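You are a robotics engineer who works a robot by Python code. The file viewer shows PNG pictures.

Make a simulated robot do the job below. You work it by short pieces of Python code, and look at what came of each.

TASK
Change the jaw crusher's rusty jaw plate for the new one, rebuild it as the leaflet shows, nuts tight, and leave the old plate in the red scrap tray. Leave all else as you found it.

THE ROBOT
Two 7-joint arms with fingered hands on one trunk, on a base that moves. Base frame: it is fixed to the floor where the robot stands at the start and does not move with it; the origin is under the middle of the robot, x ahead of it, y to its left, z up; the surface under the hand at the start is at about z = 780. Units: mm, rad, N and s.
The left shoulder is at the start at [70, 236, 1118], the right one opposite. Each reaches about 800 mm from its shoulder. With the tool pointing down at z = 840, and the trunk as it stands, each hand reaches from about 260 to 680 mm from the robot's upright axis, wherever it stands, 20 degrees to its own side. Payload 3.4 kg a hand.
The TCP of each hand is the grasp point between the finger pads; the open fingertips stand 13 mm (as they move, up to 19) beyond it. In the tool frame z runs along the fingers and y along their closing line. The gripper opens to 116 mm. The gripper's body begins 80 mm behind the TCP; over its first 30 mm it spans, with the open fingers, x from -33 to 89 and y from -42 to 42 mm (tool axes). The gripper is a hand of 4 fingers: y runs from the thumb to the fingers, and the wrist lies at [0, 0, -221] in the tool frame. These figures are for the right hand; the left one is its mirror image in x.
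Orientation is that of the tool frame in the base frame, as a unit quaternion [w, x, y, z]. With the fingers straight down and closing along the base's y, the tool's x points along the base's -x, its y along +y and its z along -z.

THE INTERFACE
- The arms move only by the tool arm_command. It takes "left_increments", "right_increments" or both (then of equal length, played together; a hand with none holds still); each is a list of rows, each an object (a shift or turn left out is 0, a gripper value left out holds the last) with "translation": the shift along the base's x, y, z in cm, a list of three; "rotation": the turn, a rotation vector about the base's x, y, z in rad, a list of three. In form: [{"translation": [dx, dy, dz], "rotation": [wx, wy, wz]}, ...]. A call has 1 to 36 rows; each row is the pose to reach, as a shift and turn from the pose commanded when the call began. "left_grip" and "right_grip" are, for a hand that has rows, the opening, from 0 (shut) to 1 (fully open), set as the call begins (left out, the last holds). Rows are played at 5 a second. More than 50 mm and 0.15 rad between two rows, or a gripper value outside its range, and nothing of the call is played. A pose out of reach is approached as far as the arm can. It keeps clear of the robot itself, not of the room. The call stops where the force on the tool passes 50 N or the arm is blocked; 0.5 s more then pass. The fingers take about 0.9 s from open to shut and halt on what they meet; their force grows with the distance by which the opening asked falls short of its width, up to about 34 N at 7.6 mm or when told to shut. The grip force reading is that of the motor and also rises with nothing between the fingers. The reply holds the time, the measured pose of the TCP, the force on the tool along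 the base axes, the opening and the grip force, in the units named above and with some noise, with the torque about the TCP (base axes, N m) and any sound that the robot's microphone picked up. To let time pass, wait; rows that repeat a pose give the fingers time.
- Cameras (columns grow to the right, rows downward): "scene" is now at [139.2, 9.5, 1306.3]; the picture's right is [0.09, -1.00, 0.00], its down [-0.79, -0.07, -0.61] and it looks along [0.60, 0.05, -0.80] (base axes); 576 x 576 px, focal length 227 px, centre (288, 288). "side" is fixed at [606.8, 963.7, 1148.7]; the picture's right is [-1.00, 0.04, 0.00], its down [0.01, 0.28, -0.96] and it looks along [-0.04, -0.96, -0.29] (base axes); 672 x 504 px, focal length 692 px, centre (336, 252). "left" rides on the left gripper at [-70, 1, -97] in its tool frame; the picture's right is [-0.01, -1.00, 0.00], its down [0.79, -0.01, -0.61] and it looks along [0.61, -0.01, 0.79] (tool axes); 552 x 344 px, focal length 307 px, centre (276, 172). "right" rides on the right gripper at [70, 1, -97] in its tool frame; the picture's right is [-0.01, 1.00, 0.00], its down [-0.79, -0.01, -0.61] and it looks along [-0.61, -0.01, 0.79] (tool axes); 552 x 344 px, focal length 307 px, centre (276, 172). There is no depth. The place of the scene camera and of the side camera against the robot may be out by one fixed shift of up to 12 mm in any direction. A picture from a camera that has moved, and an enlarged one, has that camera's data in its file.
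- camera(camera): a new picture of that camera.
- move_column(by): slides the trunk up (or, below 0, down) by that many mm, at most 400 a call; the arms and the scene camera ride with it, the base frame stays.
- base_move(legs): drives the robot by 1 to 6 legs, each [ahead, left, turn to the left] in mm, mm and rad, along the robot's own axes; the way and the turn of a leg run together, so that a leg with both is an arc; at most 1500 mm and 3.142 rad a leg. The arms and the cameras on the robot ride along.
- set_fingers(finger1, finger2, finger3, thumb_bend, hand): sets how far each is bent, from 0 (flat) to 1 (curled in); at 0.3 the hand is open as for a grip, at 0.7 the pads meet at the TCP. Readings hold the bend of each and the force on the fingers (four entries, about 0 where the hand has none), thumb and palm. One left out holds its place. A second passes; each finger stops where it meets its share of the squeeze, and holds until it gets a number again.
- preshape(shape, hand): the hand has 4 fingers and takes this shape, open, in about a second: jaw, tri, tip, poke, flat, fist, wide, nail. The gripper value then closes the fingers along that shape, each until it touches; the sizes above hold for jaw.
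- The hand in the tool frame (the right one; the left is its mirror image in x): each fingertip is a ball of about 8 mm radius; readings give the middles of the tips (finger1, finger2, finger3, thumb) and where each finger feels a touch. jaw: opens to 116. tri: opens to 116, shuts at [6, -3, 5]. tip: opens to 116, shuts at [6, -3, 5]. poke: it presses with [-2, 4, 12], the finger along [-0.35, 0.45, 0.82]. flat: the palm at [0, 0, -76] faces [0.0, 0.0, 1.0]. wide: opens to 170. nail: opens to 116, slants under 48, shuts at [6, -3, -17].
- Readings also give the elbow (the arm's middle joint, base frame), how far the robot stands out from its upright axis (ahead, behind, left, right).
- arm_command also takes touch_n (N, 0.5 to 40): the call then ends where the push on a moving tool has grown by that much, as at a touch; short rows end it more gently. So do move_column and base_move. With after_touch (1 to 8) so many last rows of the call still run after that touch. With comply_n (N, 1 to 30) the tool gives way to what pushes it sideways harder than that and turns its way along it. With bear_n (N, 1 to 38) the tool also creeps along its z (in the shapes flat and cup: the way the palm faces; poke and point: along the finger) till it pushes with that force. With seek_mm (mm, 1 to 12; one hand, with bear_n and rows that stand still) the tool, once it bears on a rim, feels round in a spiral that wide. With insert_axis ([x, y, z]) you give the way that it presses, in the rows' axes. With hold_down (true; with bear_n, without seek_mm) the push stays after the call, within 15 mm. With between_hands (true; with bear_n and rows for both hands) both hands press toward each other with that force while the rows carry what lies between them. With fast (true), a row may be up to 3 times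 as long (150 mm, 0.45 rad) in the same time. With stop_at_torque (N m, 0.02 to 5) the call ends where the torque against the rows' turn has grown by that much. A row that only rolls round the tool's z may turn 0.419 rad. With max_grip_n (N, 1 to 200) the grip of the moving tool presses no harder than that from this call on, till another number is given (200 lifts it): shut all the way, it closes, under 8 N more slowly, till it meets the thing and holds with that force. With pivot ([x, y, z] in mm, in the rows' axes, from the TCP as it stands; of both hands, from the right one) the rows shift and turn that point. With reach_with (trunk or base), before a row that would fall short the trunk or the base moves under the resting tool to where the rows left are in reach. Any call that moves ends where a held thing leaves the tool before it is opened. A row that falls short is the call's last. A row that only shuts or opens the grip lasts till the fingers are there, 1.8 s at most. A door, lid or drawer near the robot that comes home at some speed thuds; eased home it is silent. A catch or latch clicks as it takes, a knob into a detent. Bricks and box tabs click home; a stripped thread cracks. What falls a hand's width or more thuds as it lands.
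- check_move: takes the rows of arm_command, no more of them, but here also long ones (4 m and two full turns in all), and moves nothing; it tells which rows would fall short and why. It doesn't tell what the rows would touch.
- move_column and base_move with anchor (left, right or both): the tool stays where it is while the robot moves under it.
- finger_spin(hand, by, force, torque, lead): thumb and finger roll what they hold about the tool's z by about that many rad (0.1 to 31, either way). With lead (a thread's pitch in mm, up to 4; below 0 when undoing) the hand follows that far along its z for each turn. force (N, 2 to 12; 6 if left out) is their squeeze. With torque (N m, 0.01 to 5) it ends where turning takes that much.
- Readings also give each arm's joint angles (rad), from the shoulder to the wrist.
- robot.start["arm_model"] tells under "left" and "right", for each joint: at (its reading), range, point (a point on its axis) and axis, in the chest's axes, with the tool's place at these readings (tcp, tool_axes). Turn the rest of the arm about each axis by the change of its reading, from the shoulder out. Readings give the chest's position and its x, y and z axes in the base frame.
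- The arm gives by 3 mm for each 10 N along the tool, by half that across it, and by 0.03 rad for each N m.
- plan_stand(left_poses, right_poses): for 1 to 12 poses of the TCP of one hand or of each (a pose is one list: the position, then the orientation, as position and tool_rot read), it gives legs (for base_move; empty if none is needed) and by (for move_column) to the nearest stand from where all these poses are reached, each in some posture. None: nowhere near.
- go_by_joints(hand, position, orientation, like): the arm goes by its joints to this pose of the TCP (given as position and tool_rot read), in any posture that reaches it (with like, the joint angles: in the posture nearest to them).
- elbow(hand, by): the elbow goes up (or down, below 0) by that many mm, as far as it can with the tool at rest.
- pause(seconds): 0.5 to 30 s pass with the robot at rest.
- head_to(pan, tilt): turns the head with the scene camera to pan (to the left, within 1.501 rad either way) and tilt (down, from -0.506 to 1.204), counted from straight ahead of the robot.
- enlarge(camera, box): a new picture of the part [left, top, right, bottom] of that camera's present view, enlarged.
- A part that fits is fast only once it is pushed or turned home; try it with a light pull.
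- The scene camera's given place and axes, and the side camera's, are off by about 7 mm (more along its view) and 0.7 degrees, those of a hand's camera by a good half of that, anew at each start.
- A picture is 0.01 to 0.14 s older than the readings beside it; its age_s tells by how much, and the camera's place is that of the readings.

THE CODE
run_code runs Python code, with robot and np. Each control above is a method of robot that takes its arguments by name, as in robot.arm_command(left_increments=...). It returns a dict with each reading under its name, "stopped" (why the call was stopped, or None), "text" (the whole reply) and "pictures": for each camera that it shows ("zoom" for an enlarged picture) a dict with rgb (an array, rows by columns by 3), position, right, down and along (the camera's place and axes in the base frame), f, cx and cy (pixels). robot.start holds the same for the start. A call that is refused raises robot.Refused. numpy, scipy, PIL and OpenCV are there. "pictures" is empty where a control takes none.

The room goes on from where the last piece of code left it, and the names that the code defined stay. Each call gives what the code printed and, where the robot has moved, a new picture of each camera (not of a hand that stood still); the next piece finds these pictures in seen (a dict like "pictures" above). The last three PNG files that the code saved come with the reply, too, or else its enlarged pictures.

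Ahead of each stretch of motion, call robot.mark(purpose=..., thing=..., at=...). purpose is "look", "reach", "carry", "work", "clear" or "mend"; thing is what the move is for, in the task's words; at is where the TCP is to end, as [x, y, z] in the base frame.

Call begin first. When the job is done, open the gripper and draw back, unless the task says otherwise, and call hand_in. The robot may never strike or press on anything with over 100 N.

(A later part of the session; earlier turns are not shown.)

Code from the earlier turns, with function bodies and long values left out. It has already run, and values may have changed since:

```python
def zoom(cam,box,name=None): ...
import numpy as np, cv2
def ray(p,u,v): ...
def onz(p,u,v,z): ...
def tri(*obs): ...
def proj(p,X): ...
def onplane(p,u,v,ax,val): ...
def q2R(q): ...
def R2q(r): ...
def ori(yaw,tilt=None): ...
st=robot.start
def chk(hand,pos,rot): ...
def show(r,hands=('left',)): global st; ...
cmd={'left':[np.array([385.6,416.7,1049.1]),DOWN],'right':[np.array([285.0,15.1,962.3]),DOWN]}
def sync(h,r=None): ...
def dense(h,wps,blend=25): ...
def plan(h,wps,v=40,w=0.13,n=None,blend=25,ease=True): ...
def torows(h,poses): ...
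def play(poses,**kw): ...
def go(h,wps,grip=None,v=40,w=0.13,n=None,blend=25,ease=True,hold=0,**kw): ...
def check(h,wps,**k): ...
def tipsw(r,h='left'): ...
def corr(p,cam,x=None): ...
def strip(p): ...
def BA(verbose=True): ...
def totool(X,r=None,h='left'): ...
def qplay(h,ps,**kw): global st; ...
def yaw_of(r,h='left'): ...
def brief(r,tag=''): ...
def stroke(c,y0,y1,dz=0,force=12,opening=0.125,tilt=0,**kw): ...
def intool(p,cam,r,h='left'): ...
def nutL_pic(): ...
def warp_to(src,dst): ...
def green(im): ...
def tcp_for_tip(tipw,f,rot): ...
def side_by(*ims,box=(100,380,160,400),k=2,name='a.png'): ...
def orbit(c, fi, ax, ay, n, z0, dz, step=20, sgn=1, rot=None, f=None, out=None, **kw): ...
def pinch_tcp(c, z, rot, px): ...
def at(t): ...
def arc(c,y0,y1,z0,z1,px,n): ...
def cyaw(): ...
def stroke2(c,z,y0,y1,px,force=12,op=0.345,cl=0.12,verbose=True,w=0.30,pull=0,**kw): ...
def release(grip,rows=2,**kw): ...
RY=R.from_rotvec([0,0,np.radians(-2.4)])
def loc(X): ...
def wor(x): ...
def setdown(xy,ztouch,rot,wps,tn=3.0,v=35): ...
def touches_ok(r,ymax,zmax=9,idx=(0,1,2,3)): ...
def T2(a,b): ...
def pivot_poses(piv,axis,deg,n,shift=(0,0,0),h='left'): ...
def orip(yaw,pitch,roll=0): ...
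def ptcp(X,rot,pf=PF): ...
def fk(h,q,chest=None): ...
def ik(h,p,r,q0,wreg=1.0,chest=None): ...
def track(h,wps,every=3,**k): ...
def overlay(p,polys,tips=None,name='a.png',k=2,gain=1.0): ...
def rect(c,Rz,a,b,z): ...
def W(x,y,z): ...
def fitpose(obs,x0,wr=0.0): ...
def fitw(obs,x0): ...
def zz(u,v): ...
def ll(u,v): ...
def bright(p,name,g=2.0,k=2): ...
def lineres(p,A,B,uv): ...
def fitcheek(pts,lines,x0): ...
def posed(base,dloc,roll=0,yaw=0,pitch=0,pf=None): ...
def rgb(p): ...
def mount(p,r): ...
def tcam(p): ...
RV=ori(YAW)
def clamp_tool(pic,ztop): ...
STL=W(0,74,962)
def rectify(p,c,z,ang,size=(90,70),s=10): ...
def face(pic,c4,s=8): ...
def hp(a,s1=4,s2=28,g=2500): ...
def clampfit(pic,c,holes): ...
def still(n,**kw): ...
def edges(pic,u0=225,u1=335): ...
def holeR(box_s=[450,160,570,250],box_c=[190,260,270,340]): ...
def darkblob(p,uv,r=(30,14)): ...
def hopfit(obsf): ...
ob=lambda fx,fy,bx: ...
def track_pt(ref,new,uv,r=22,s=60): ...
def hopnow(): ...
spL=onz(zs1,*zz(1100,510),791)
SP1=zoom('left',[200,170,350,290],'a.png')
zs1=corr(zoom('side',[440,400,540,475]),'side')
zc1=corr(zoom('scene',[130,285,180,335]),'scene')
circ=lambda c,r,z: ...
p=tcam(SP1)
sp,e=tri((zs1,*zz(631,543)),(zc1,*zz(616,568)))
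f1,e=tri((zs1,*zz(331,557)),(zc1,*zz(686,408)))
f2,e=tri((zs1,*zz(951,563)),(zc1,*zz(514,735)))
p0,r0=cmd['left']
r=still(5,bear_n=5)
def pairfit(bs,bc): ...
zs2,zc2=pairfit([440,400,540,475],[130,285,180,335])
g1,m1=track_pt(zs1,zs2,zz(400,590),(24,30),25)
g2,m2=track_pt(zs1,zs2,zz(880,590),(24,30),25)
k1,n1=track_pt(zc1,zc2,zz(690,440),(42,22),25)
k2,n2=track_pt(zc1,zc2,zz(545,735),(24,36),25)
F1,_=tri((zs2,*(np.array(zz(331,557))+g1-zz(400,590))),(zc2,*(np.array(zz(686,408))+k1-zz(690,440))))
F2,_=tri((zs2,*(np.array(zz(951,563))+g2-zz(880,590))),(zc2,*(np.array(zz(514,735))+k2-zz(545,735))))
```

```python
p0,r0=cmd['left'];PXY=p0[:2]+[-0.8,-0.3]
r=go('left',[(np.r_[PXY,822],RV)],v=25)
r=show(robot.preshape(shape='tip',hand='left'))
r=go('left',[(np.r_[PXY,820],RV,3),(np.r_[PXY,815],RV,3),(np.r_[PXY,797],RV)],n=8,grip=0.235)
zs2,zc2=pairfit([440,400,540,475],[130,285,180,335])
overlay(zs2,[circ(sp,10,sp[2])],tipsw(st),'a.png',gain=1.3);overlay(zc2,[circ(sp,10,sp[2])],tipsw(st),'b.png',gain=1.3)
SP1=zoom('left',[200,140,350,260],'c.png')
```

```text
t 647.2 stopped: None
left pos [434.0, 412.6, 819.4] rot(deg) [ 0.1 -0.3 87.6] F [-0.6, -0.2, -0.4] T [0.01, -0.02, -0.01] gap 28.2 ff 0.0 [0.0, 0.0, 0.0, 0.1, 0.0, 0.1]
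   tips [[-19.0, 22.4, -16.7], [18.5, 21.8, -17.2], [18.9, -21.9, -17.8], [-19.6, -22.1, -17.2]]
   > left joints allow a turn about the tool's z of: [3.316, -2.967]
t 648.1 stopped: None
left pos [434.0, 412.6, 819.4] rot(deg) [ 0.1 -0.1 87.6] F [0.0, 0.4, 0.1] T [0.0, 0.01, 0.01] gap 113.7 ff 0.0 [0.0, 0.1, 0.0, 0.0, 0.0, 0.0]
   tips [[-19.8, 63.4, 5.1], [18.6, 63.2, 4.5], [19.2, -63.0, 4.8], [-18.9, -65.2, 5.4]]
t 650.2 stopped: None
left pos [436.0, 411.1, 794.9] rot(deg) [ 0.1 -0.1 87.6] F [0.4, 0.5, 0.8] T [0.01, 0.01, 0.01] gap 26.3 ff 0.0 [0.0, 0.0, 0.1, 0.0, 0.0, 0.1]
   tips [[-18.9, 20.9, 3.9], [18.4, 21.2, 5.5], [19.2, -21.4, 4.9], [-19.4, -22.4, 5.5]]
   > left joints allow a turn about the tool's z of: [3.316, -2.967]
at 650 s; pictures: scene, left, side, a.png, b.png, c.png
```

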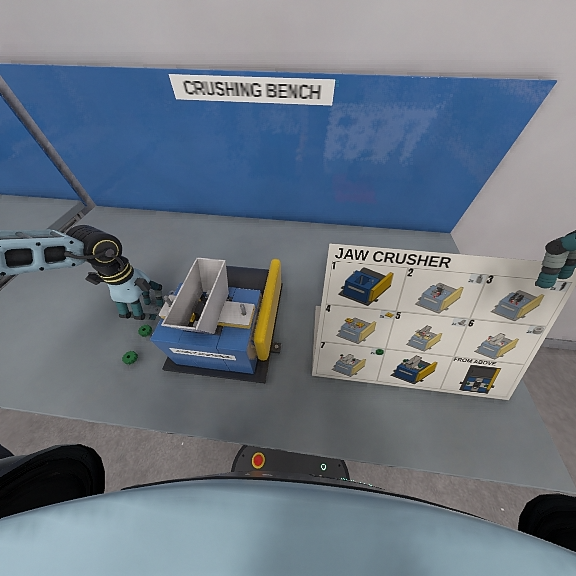

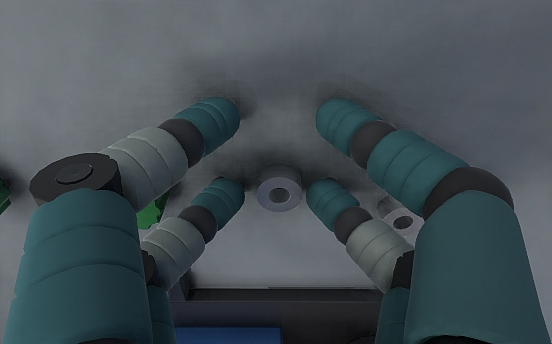

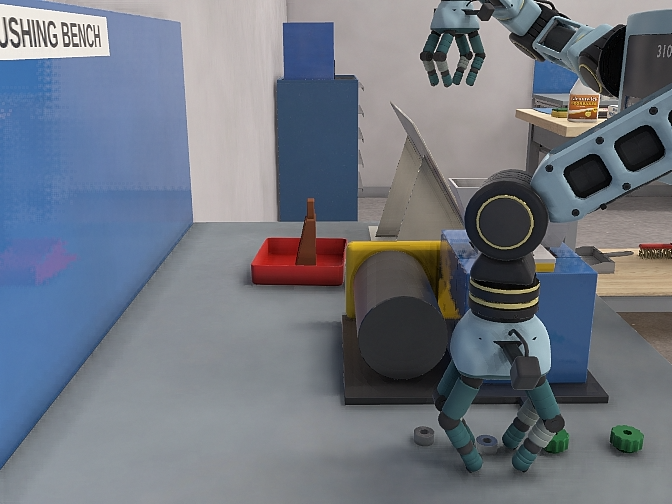

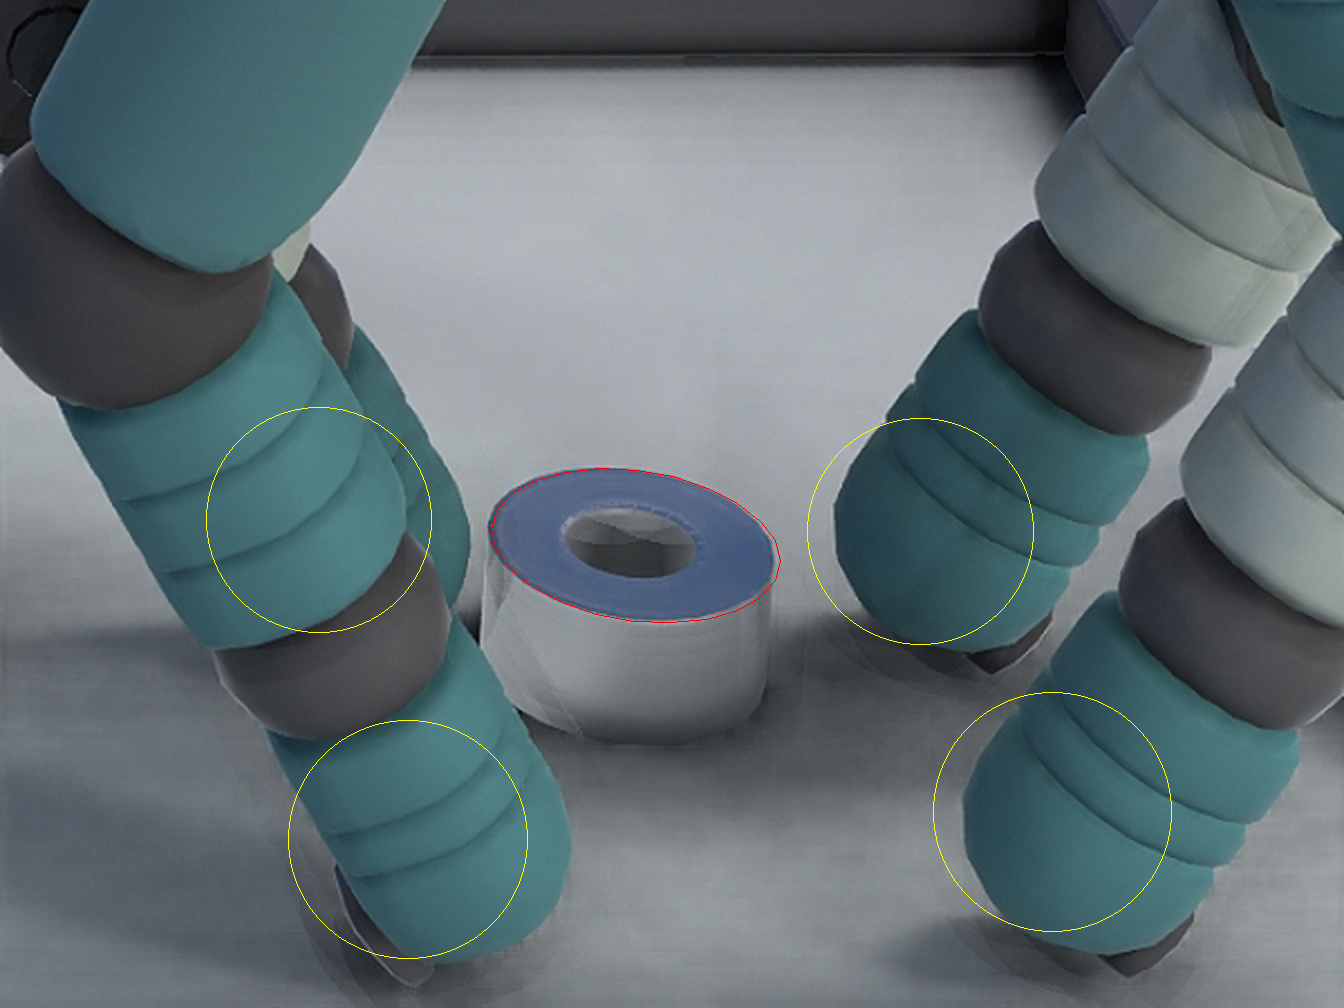

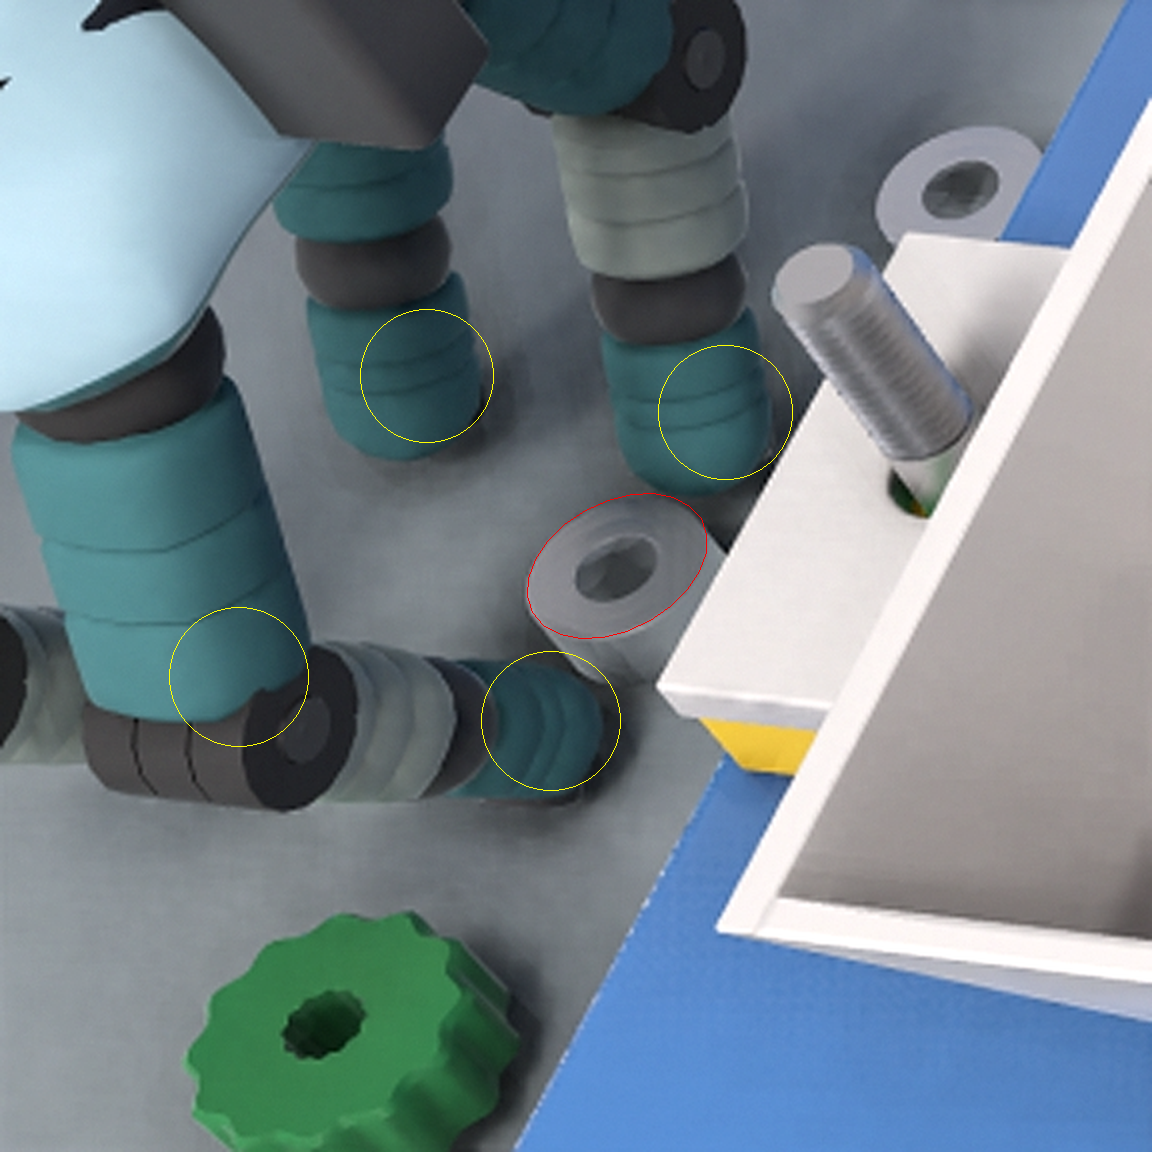

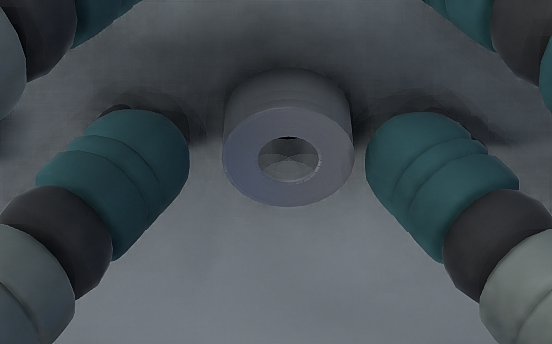

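```python
F1,e1=tri((zs2,*zz(357,540)),(zc2,*zz(697,426)));F2,e2=tri((zs2,*zz(948,540)),(zc2,*zz(530,727)));d=sp-(F1+F2)/2;print(F1,F2,e1,e2,RY.inv().apply(d))
p0,r0=cmd['left']
r=play({'left':[(p0+[0.6*d[0],0.7*d[1],0],r0)]*5},bear_n=5)
if r['left_contact_force'][2]>2.5:
    r=still(4,bear_n=4,left_grip=0.05,max_grip_n=6)
SP1=zoom('left',[200,140,350,260],'c.png');zs2,zc2=pairfit([440,400,540,475],[130,285,180,335]);bright(zs2,'a.png',1.3,2);bright(zc2,'b.png',1.3,1)
```

```text
[454.5 393.7 789.9] [412.7 395.4 789.8] [0.0, 0.0] [0.1, 0.1] [ 1.2  0.4 -0.2]
t 651.4 stopped: None
left pos [436.0, 411.4, 794.8] rot(deg) [ 0.1 -0.3 87.6] F [-0.3, 1.2, 4.1] T [0.02, -0.03, 0.02] gap 27.1 ff 0.1 [0.0, 1.5, 0.7, 0.0, 2.0, 0.0]
   tips [[-18.9, 20.9, 3.9], [19.4, 21.0, 3.7], [18.6, -21.2, 3.8], [-18.2, -20.9, 5.3]]
   > left_mean force: [-0.45, 0.92, 3.87]
   > left_touch: [-, [20.6, 22.3, 13.9], [19.7, -23.2, 14.5], [-18.1, -22.6, 13.6]]
   > right_mean force: [0.23, 0.11, 0.31]
   > left joints allow a turn about the tool's z of: [3.316, -2.967]
t 652.5 stopped: stopped in row 3 (left hand): the held thing left the tool; the commanded pose is now the measured one
left pos [436.0, 411.3, 794.4] rot(deg) [ 0.1 -0.1 87.6] F [-0.5, 0.9, 3.3] T [-0.03, 0.05, 0.0] gap 15.0 ff 6.2 [0.1, 7.2, 4.7, 0.1, 0.0, 0.1]
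   tips [[-19.3, 7.7, 0.8], [18.8, 15.0, 4.2], [19.2, -16.5, 4.1], [-19.4, -10.3, 3.0]]
   > left_mean force: [-0.56, 0.07, 2.57]
   > left_touch: [-, [18.2, 11.6, 7.4], [17.3, -9.9, 3.9], -]
   > right_mean force: [0.4, -0.4, -0.78]
   > left joints allow a turn about the tool's z of: [3.316, -2.967]
   > stopped in row 3 (left hand): the held thing left the tool; the commanded pose is now the measured one
at 653 s; pictures: scene, left, side, c.png, a.png, b.png
```

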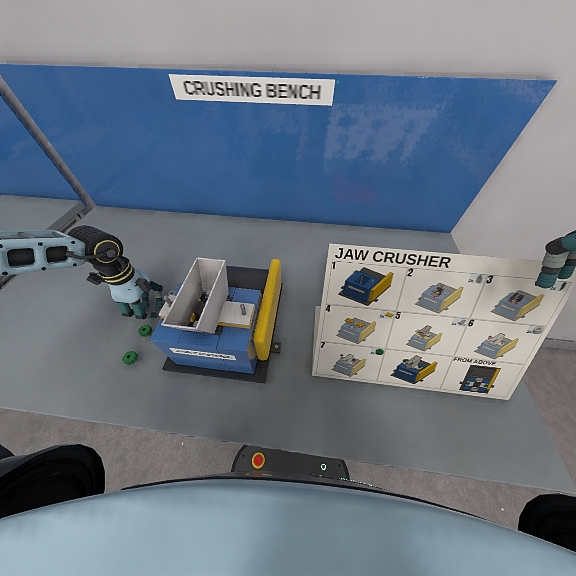

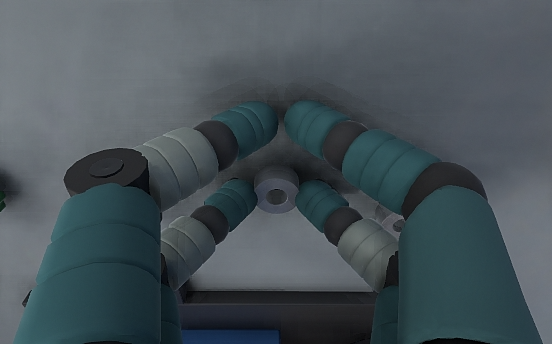

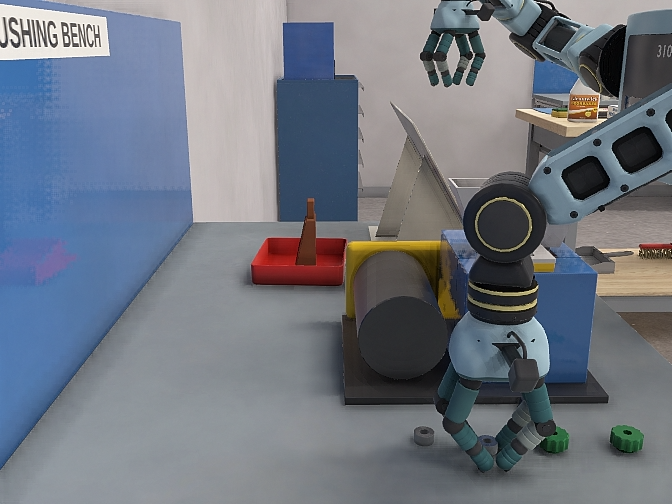

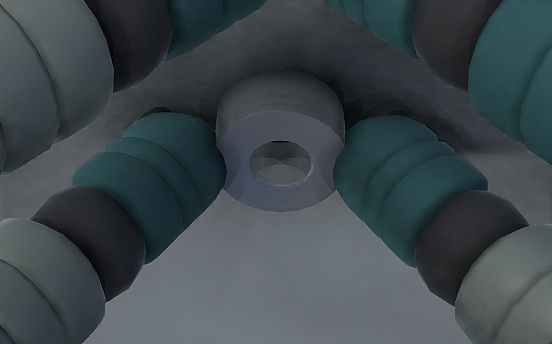

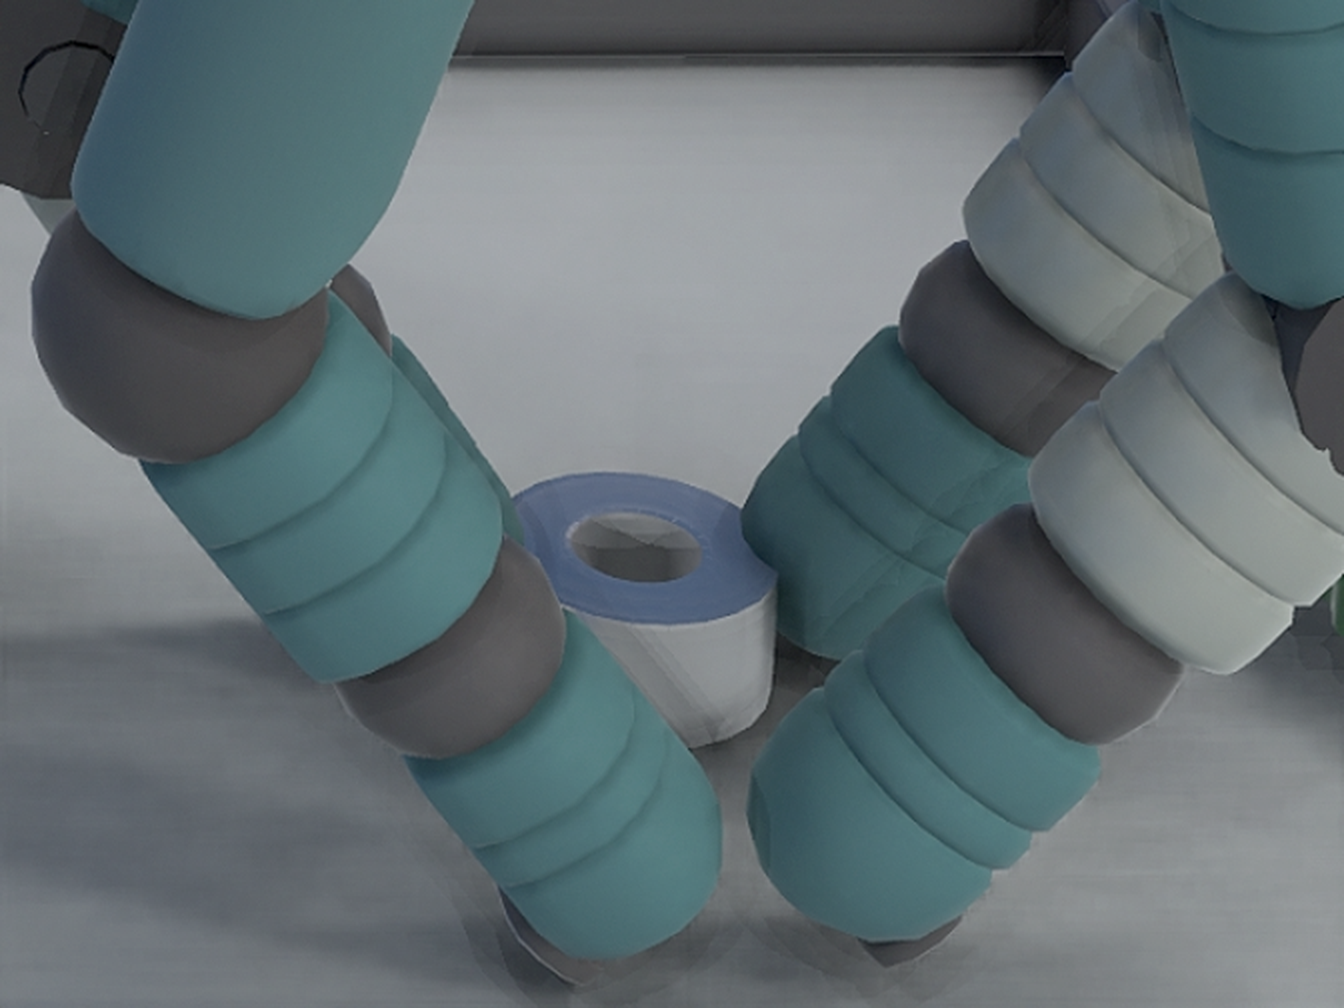

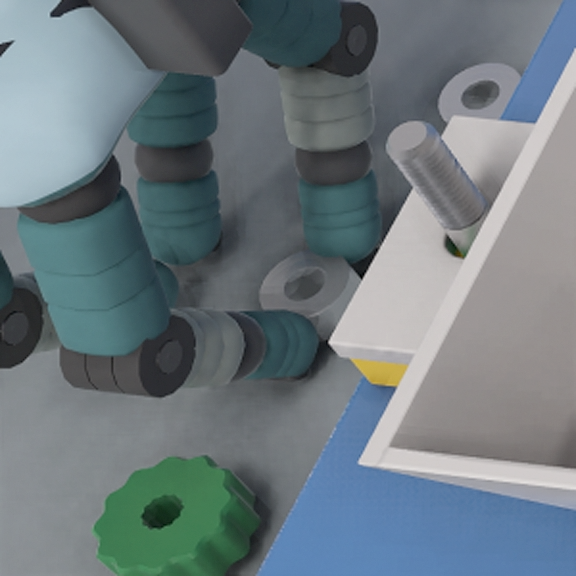

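```python
tgS=pinch_tcp(STL,0,RV,19);tgS[2]=948
robot.mark(purpose='carry',thing='left spacer',at=[float(x) for x in tgS])
p0,r0=cmd['left']
r=go('left',[(p0+[0,0,14],r0)],v=7)
SP2=zoom('left',[200,140,350,260]);print(track_pt(SP1,SP2,(280,163),(40,32),25))
side_by(SP1['rgb'],SP2['rgb'],box=(40,260,150,410),k=3)
```

```text
t 654.2 stopped: None
left pos [435.8, 412.2, 805.6] rot(deg) [ 0.1 -0.3 87.6] F [0.0, 0.5, -0.8] T [-0.01, -0.03, 0.0] gap 14.8 ff 5.9 [0.0, 4.5, 4.4, 0.0, 0.1, 0.0]
   tips [[-19.1, 7.1, 2.1], [19.2, 16.5, 4.0], [19.2, -16.5, 4.1], [-19.4, -10.3, 3.0]]
   > left_touch: [-, [16.9, 10.0, 3.6], [17.1, -9.7, 3.5], -]
   > left joints allow a turn about the tool's z of: [3.316, -2.967]
(array([278.4, 164. ]), np.float32(0.8184831))
at 654 s; pictures: scene, left, side, a.png
```

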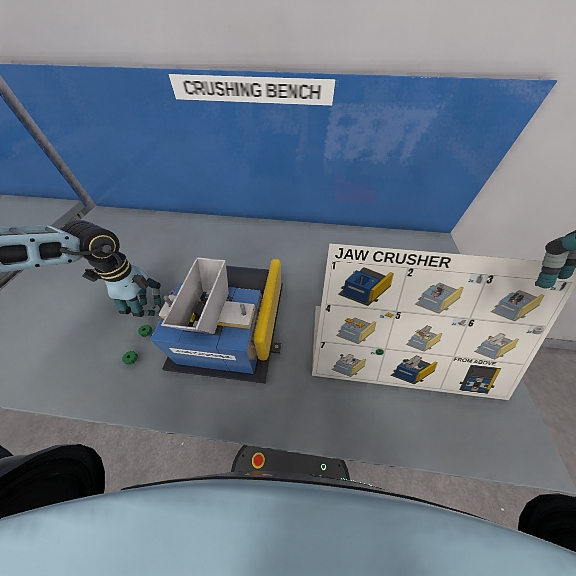

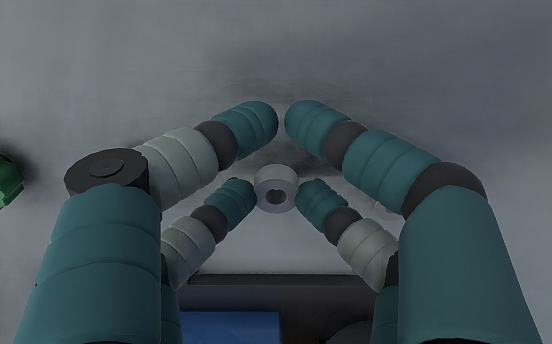

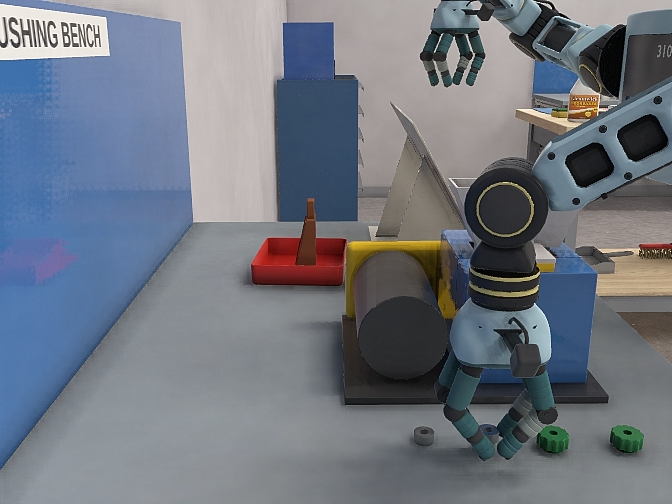

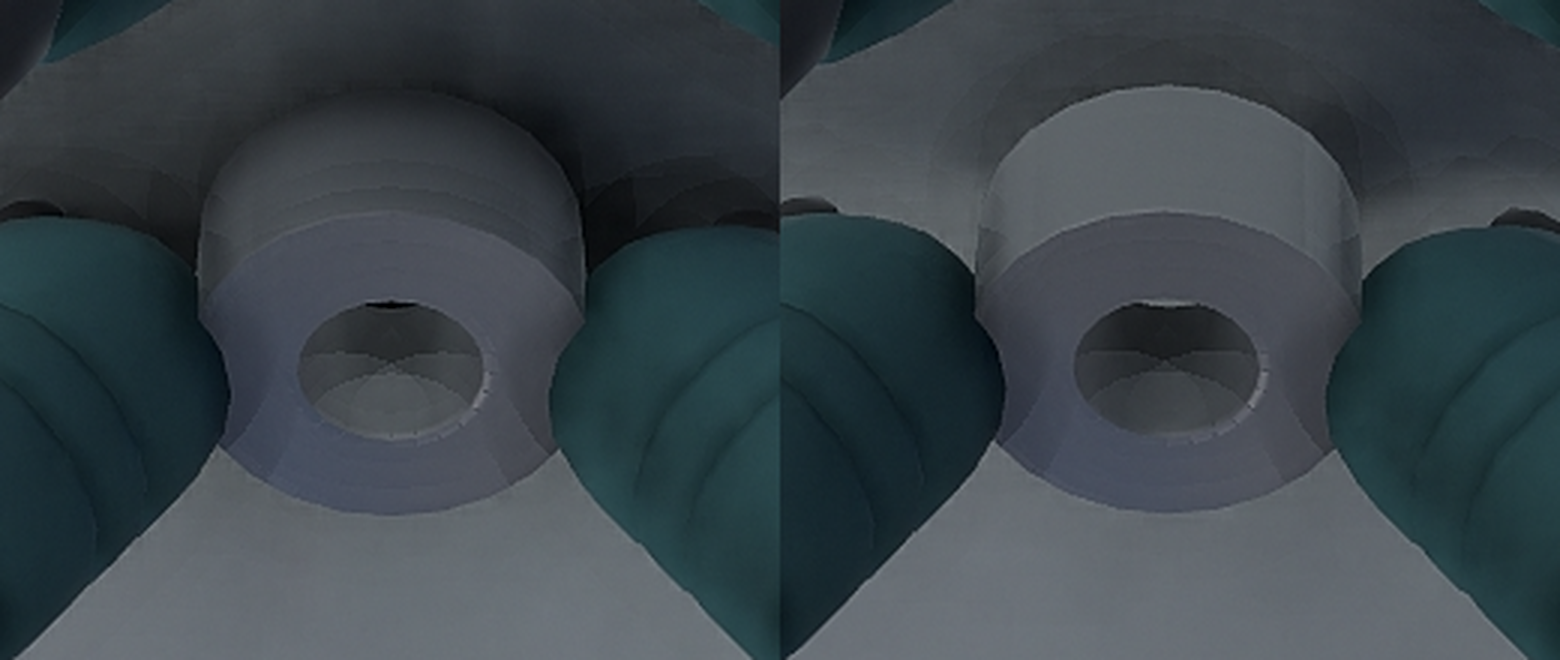

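```python
c=onz(tcam(SP2),279,163,3.8);print(c)
tgS=np.r_[(W(0.2,74,0)-RV.apply([c[0],c[1],0]))[:2],948];print(tgS)
p0,r0=cmd['left']
w=[(p0+[-3,-3,70],RV,40),(np.array([395,360,1000.]),RV,45),(tgS+[2,10,48],RV,14),(tgS+[0,0,33],RV)]
cc=check('left',w,v=34);print(cc)
if 'every row' in cc: r=go('left',w,v=34)
SP3=zoom('left',[200,140,350,260]);print(track_pt(SP2,SP3,(279,163),(40,32),25))
side_by(SP2['rgb'],SP3['rgb'],box=(20,280,150,410),k=2)
zs2,zc2=pairfit([490,195,570,255],[145,270,190,315]);bright(zs2,'b.png',1.2,2);bright(zc2,'c.png',1.2,2)
```

```text
[16.1  0.9  3.8]
[365.8 280.5 948. ]
every row is in reach
left fingertips at the last pose, as now bent (base frame): [[360.0, 300.0, 979.0], [349.0, 262.0, 976.0], [381.0, 261.0, 976.0], [377.0, 299.0, 977.0]]
t 659.1 stopped: None
left pos [363.4, 281.2, 981.9] rot(deg) [ 0.  -0.1 87.6] F [-0.5, -0.9, -0.7] T [0.0, -0.01, 0.0] gap 14.7 ff 6.2 [0.1, 4.5, 4.3, 0.0, 0.0, 0.0]
   tips [[-19.1, 7.1, 2.1], [19.2, 16.5, 4.0], [19.2, -16.5, 4.1], [-19.4, -10.3, 3.0]]
   > left_touch: [-, [17.0, 10.1, 4.6], [16.5, -9.3, 4.1], -]
   > left joints allow a turn about the tool's z of: [3.84, -2.443]
(array([279.9, 161.2]), np.float32(0.8938131))
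at 660 s; pictures: scene, left, side, a.png, b.png, c.png
```

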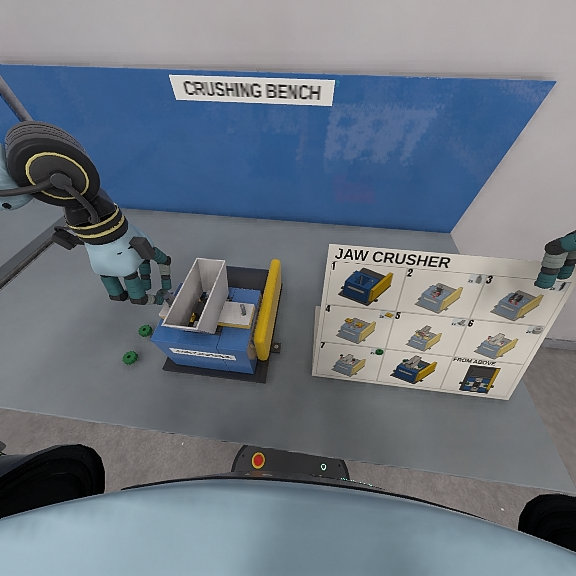

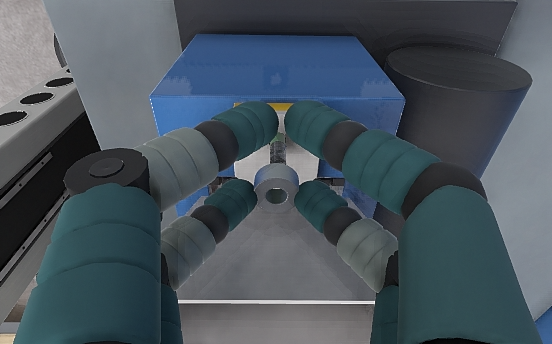

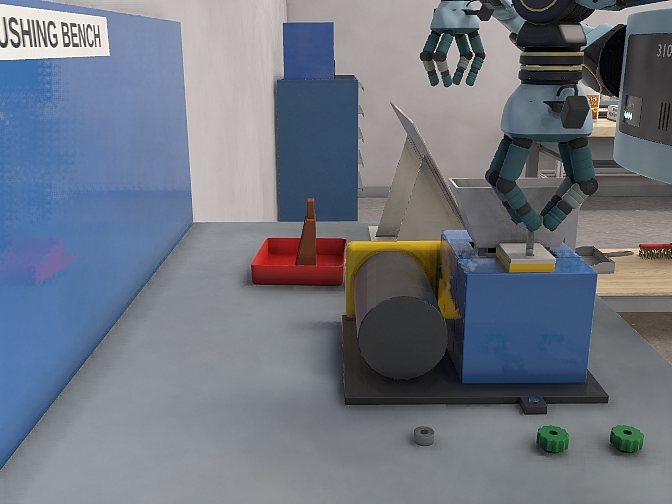

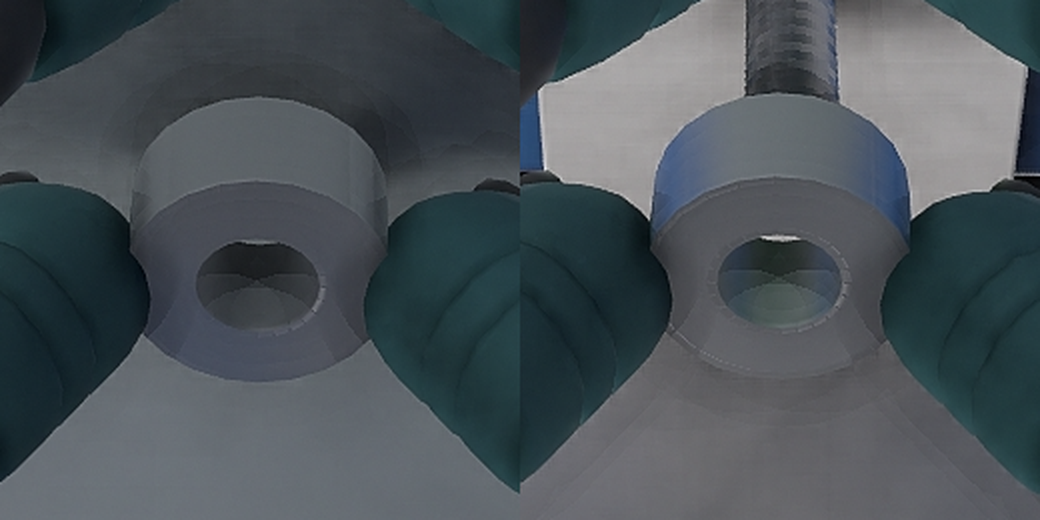

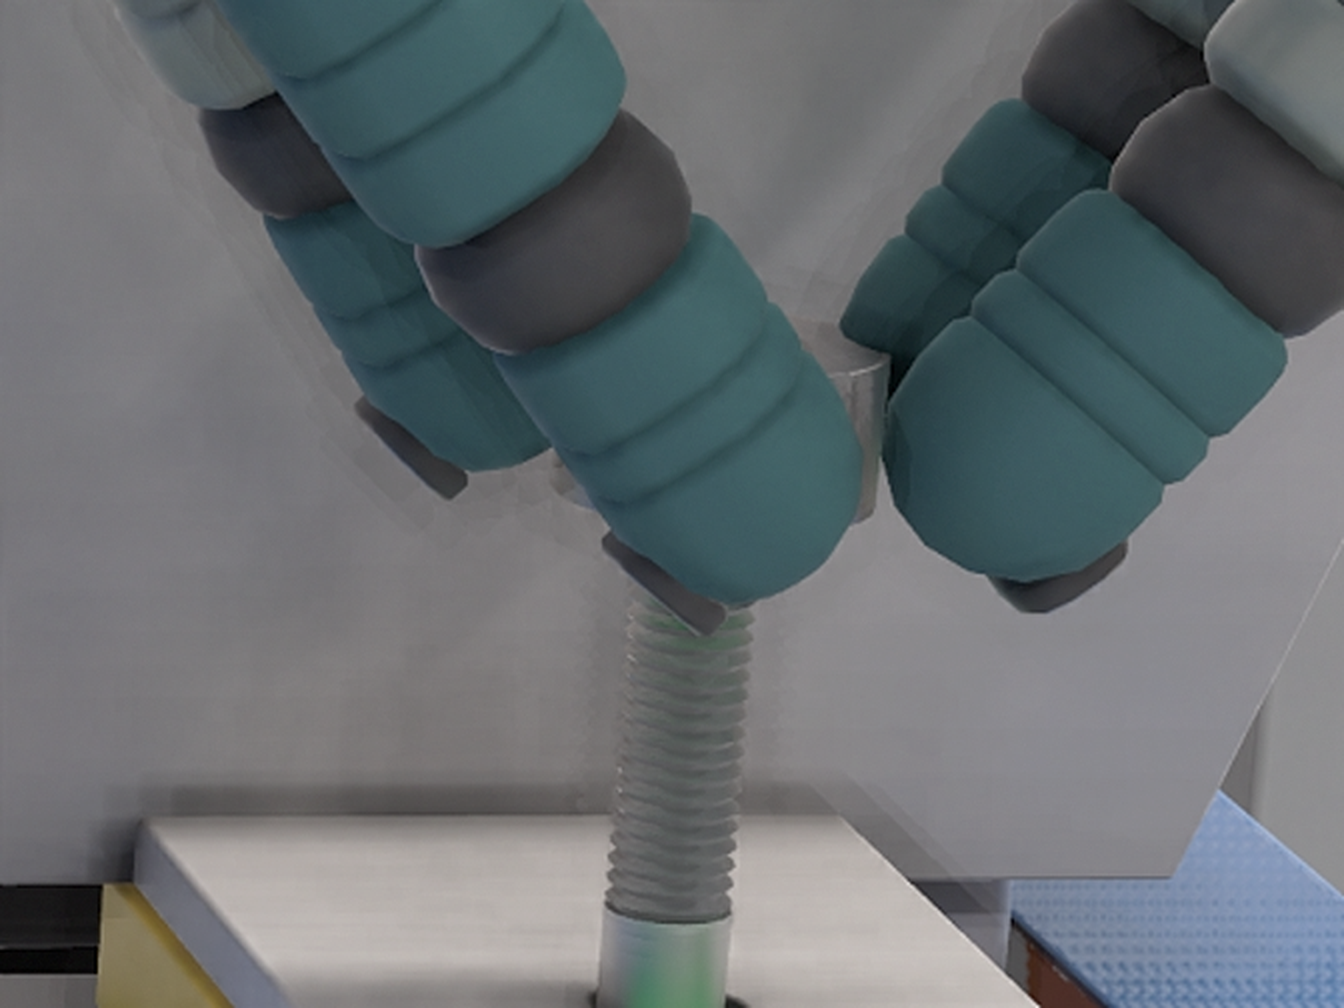

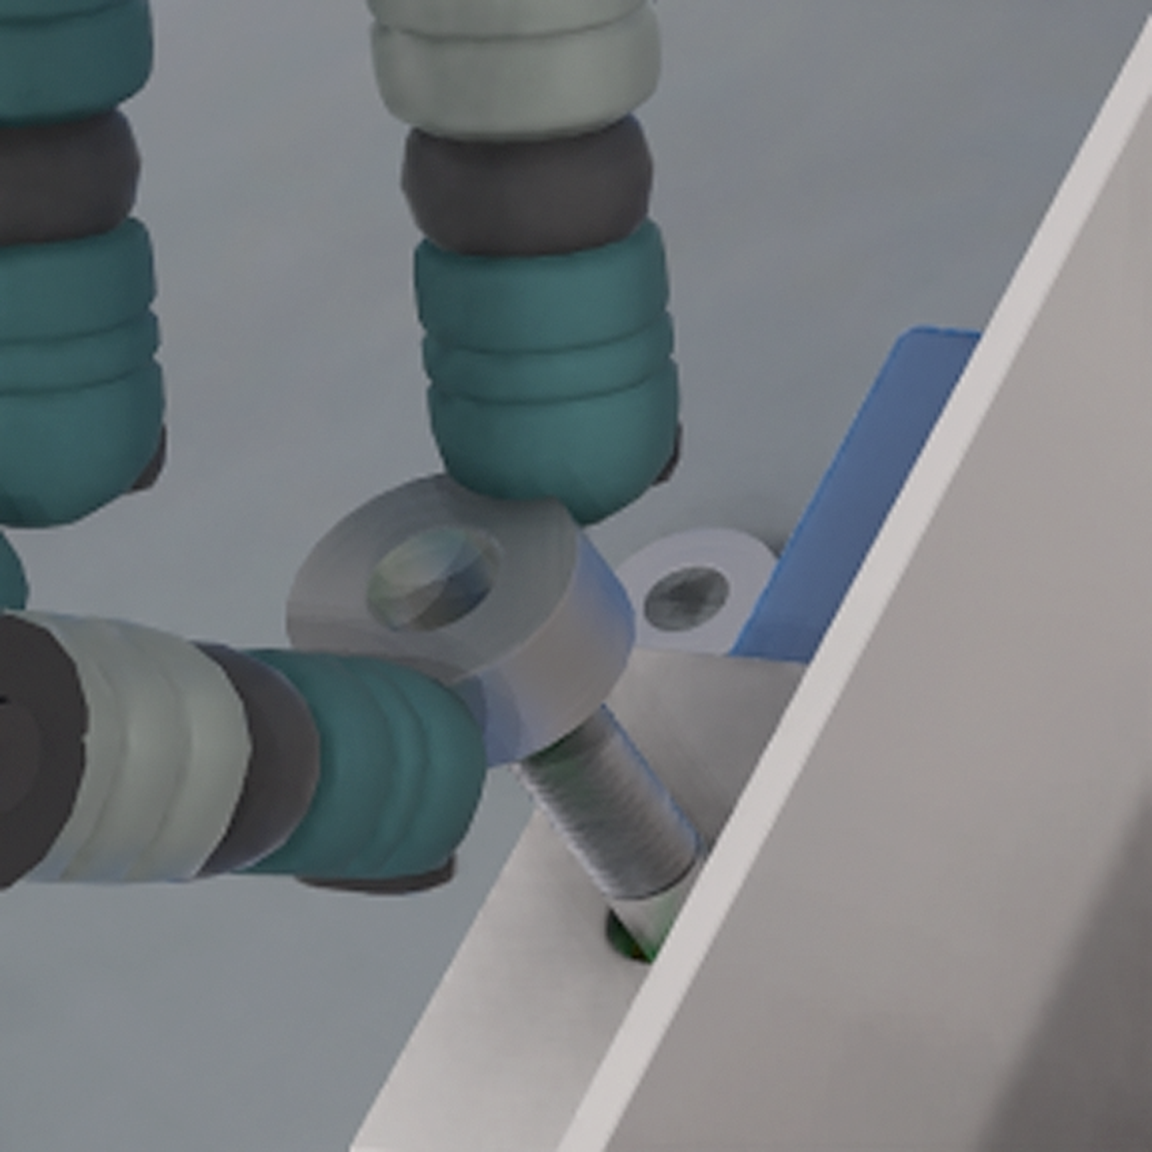

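```python
for v in(340,350,360):
    X,e=tri((zs2,*zz(727,v)),(zc2,*zz(433,579)));print(v,loc(X),e)
print('stud side',loc(onplane(zs2,*zz(690,640),1,264.5)),'scene (shank top)',loc(onz(zc2,*zz(655,868),941)))
p=tcam(SP3);zt=st['left_position'][2]-950
print('hand: spacer',onz(p,280,161,3.9),'stud',[onz(p,286,40,z) for z in(26,30,34)])
print('reading',loc(np.array(st['left_position'])+q2R(st['left_tool_rot']).apply(onz(p,280,161,3.9))))
```

```text
340 [ -0.5  74.  977.6] [0.0, 0.0]
350 [ -0.4  74.4 977.1] [0.1, 0.1]
360 [ -0.2  74.8 976.6] [0.3, 0.3]
stud side [  0.2  74.  958. ] scene (shank top) [ -0.9  72.9 941. ]
hand: spacer [15.8  0.7  3.9] stud [array([ 9.5, -0.3, 26. ]), array([12.3, -0.4, 30. ]), array([15. , -0.5, 34. ])]
reading [ -2.1  74.9 978. ]
at 660 s; pictures: none, as the robot has not moved
```

```python
p0,r0=cmd['left'];a=p0+RY.apply([0.7,0,0])
ps=[(a+[0,0,-d],r0) for d in(2,5,8,12,16,20,23.5,26.5,29.5,32,34.5,37)]
r=play({'left':ps},touch_n=2.0)
SP4=zoom('left',[200,140,350,260],'a.png')
zs2,zc2=pairfit([490,215,570,275],[150,280,195,325]);bright(zs2,'b.png',1.2,1);bright(zc2,'c.png',1.2,1)
```

```text
t 664.4 stopped: stopped in row 10 (left hand): the force on the tool changed by as much as was asked; the commanded pose now lies on the row's line, as far along as the tool got
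left pos [366.2, 280.1, 955.9] rot(deg) [ 0.   0.  87.6] F [-0.6, 0.4, 0.5] T [0.0, 0.02, -0.03] gap 14.7 ff 6.3 [0.1, 4.9, 4.2, 0.0, 0.0, 0.0]
   tips [[-19.1, 7.1, 2.1], [19.2, 16.5, 4.0], [19.1, -14.8, 4.7], [-19.4, -10.3, 3.0]]
   > left_touch: [-, [17.0, 10.3, 3.5], [15.9, -8.5, 3.7], -]
   > left joints allow a turn about the tool's z of: [3.84, -2.443]
   > stopped in row 10 (left hand): the force on the tool changed by as much as was asked; the commanded pose now lies on the row's line, as far along as the tool got
at 665 s; pictures: scene, left, side, a.png, b.png, c.png
```

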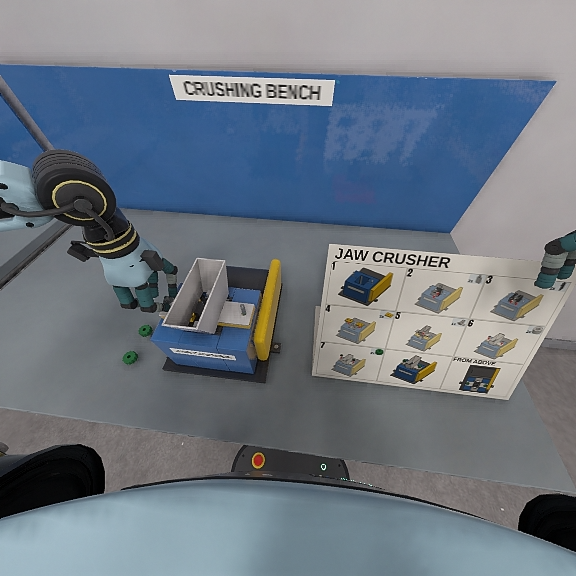

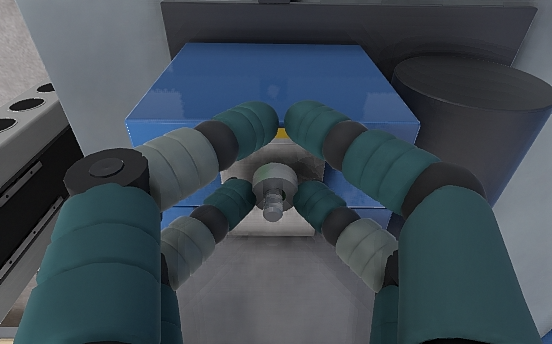

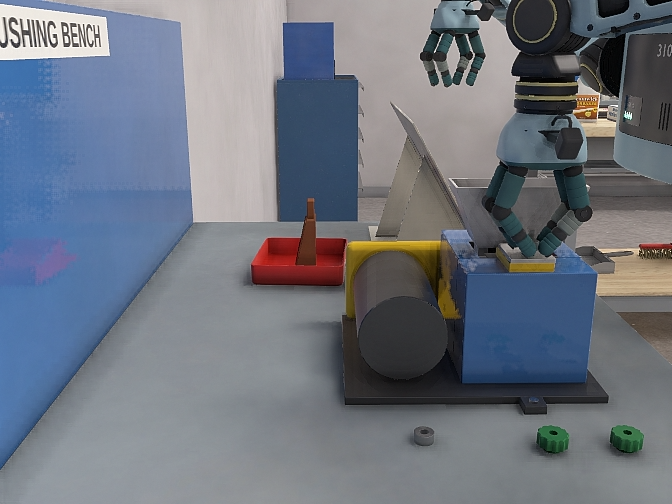

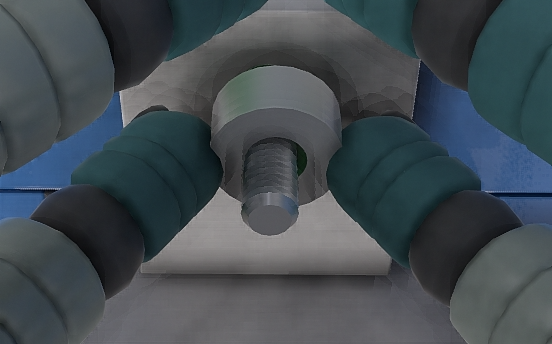

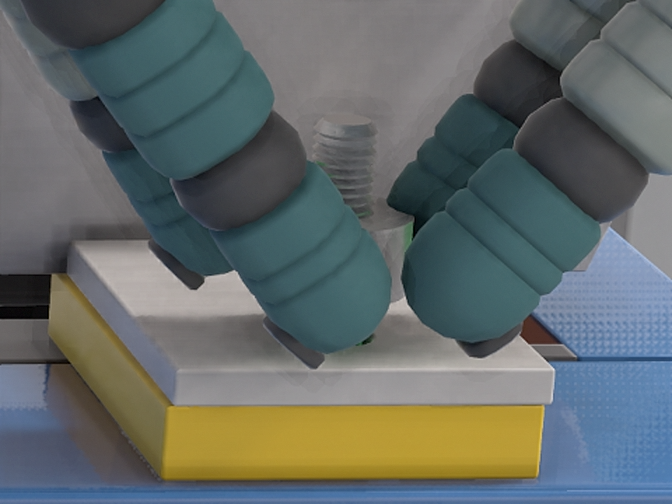

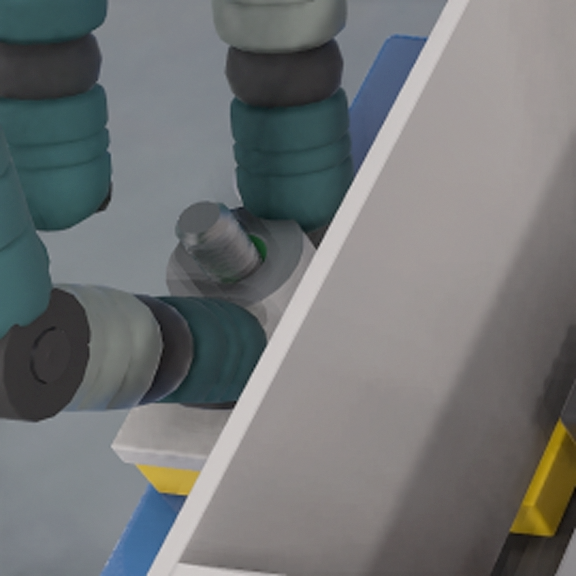

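```python
p0,r0=cmd['left'];a=p0+RY.apply([-1.4,0.5,0])
ps=[(a+[0,0,0.6],r0),(a,r0)]+[(a+[0,0,-d],r0) for d in(1.5,3.5,5.5,7.5,9.5,11)]
r=play({'left':ps},touch_n=2.5)
SP4=zoom('left',[200,140,350,260],'a.png')
zs2,zc2=pairfit([490,215,570,275],[150,280,195,325]);bright(zs2,'b.png',1.2,1);bright(zc2,'c.png',1.2,1)
```

```text
t 668.8 stopped: stopped in row 7 (left hand): the force on the tool changed by as much as was asked; the commanded pose now lies on the row's line, as far along as the tool got
left pos [365.6, 280.9, 949.0] rot(deg) [ 0.   0.  87.6] F [-0.4, -2.1, 0.1] T [-0.05, 0.06, 0.03] gap 14.7 ff 6.0 [0.1, 5.6, 5.1, 0.1, 0.0, 0.0]
   tips [[-19.1, 7.1, 2.1], [19.2, 16.5, 4.0], [19.1, -14.8, 4.7], [-19.4, -10.3, 3.0]]
   > left_touch: [-, [17.1, 11.3, 5.5], [16.0, -10.3, 4.0], -]
   > left joints allow a turn about the tool's z of: [3.84, -2.443]
   > stopped in row 7 (left hand): the force on the tool changed by as much as was asked; the commanded pose now lies on the row's line, as far along as the tool got
at 669 s; pictures: scene, left, side, a.png, b.png, c.png
```

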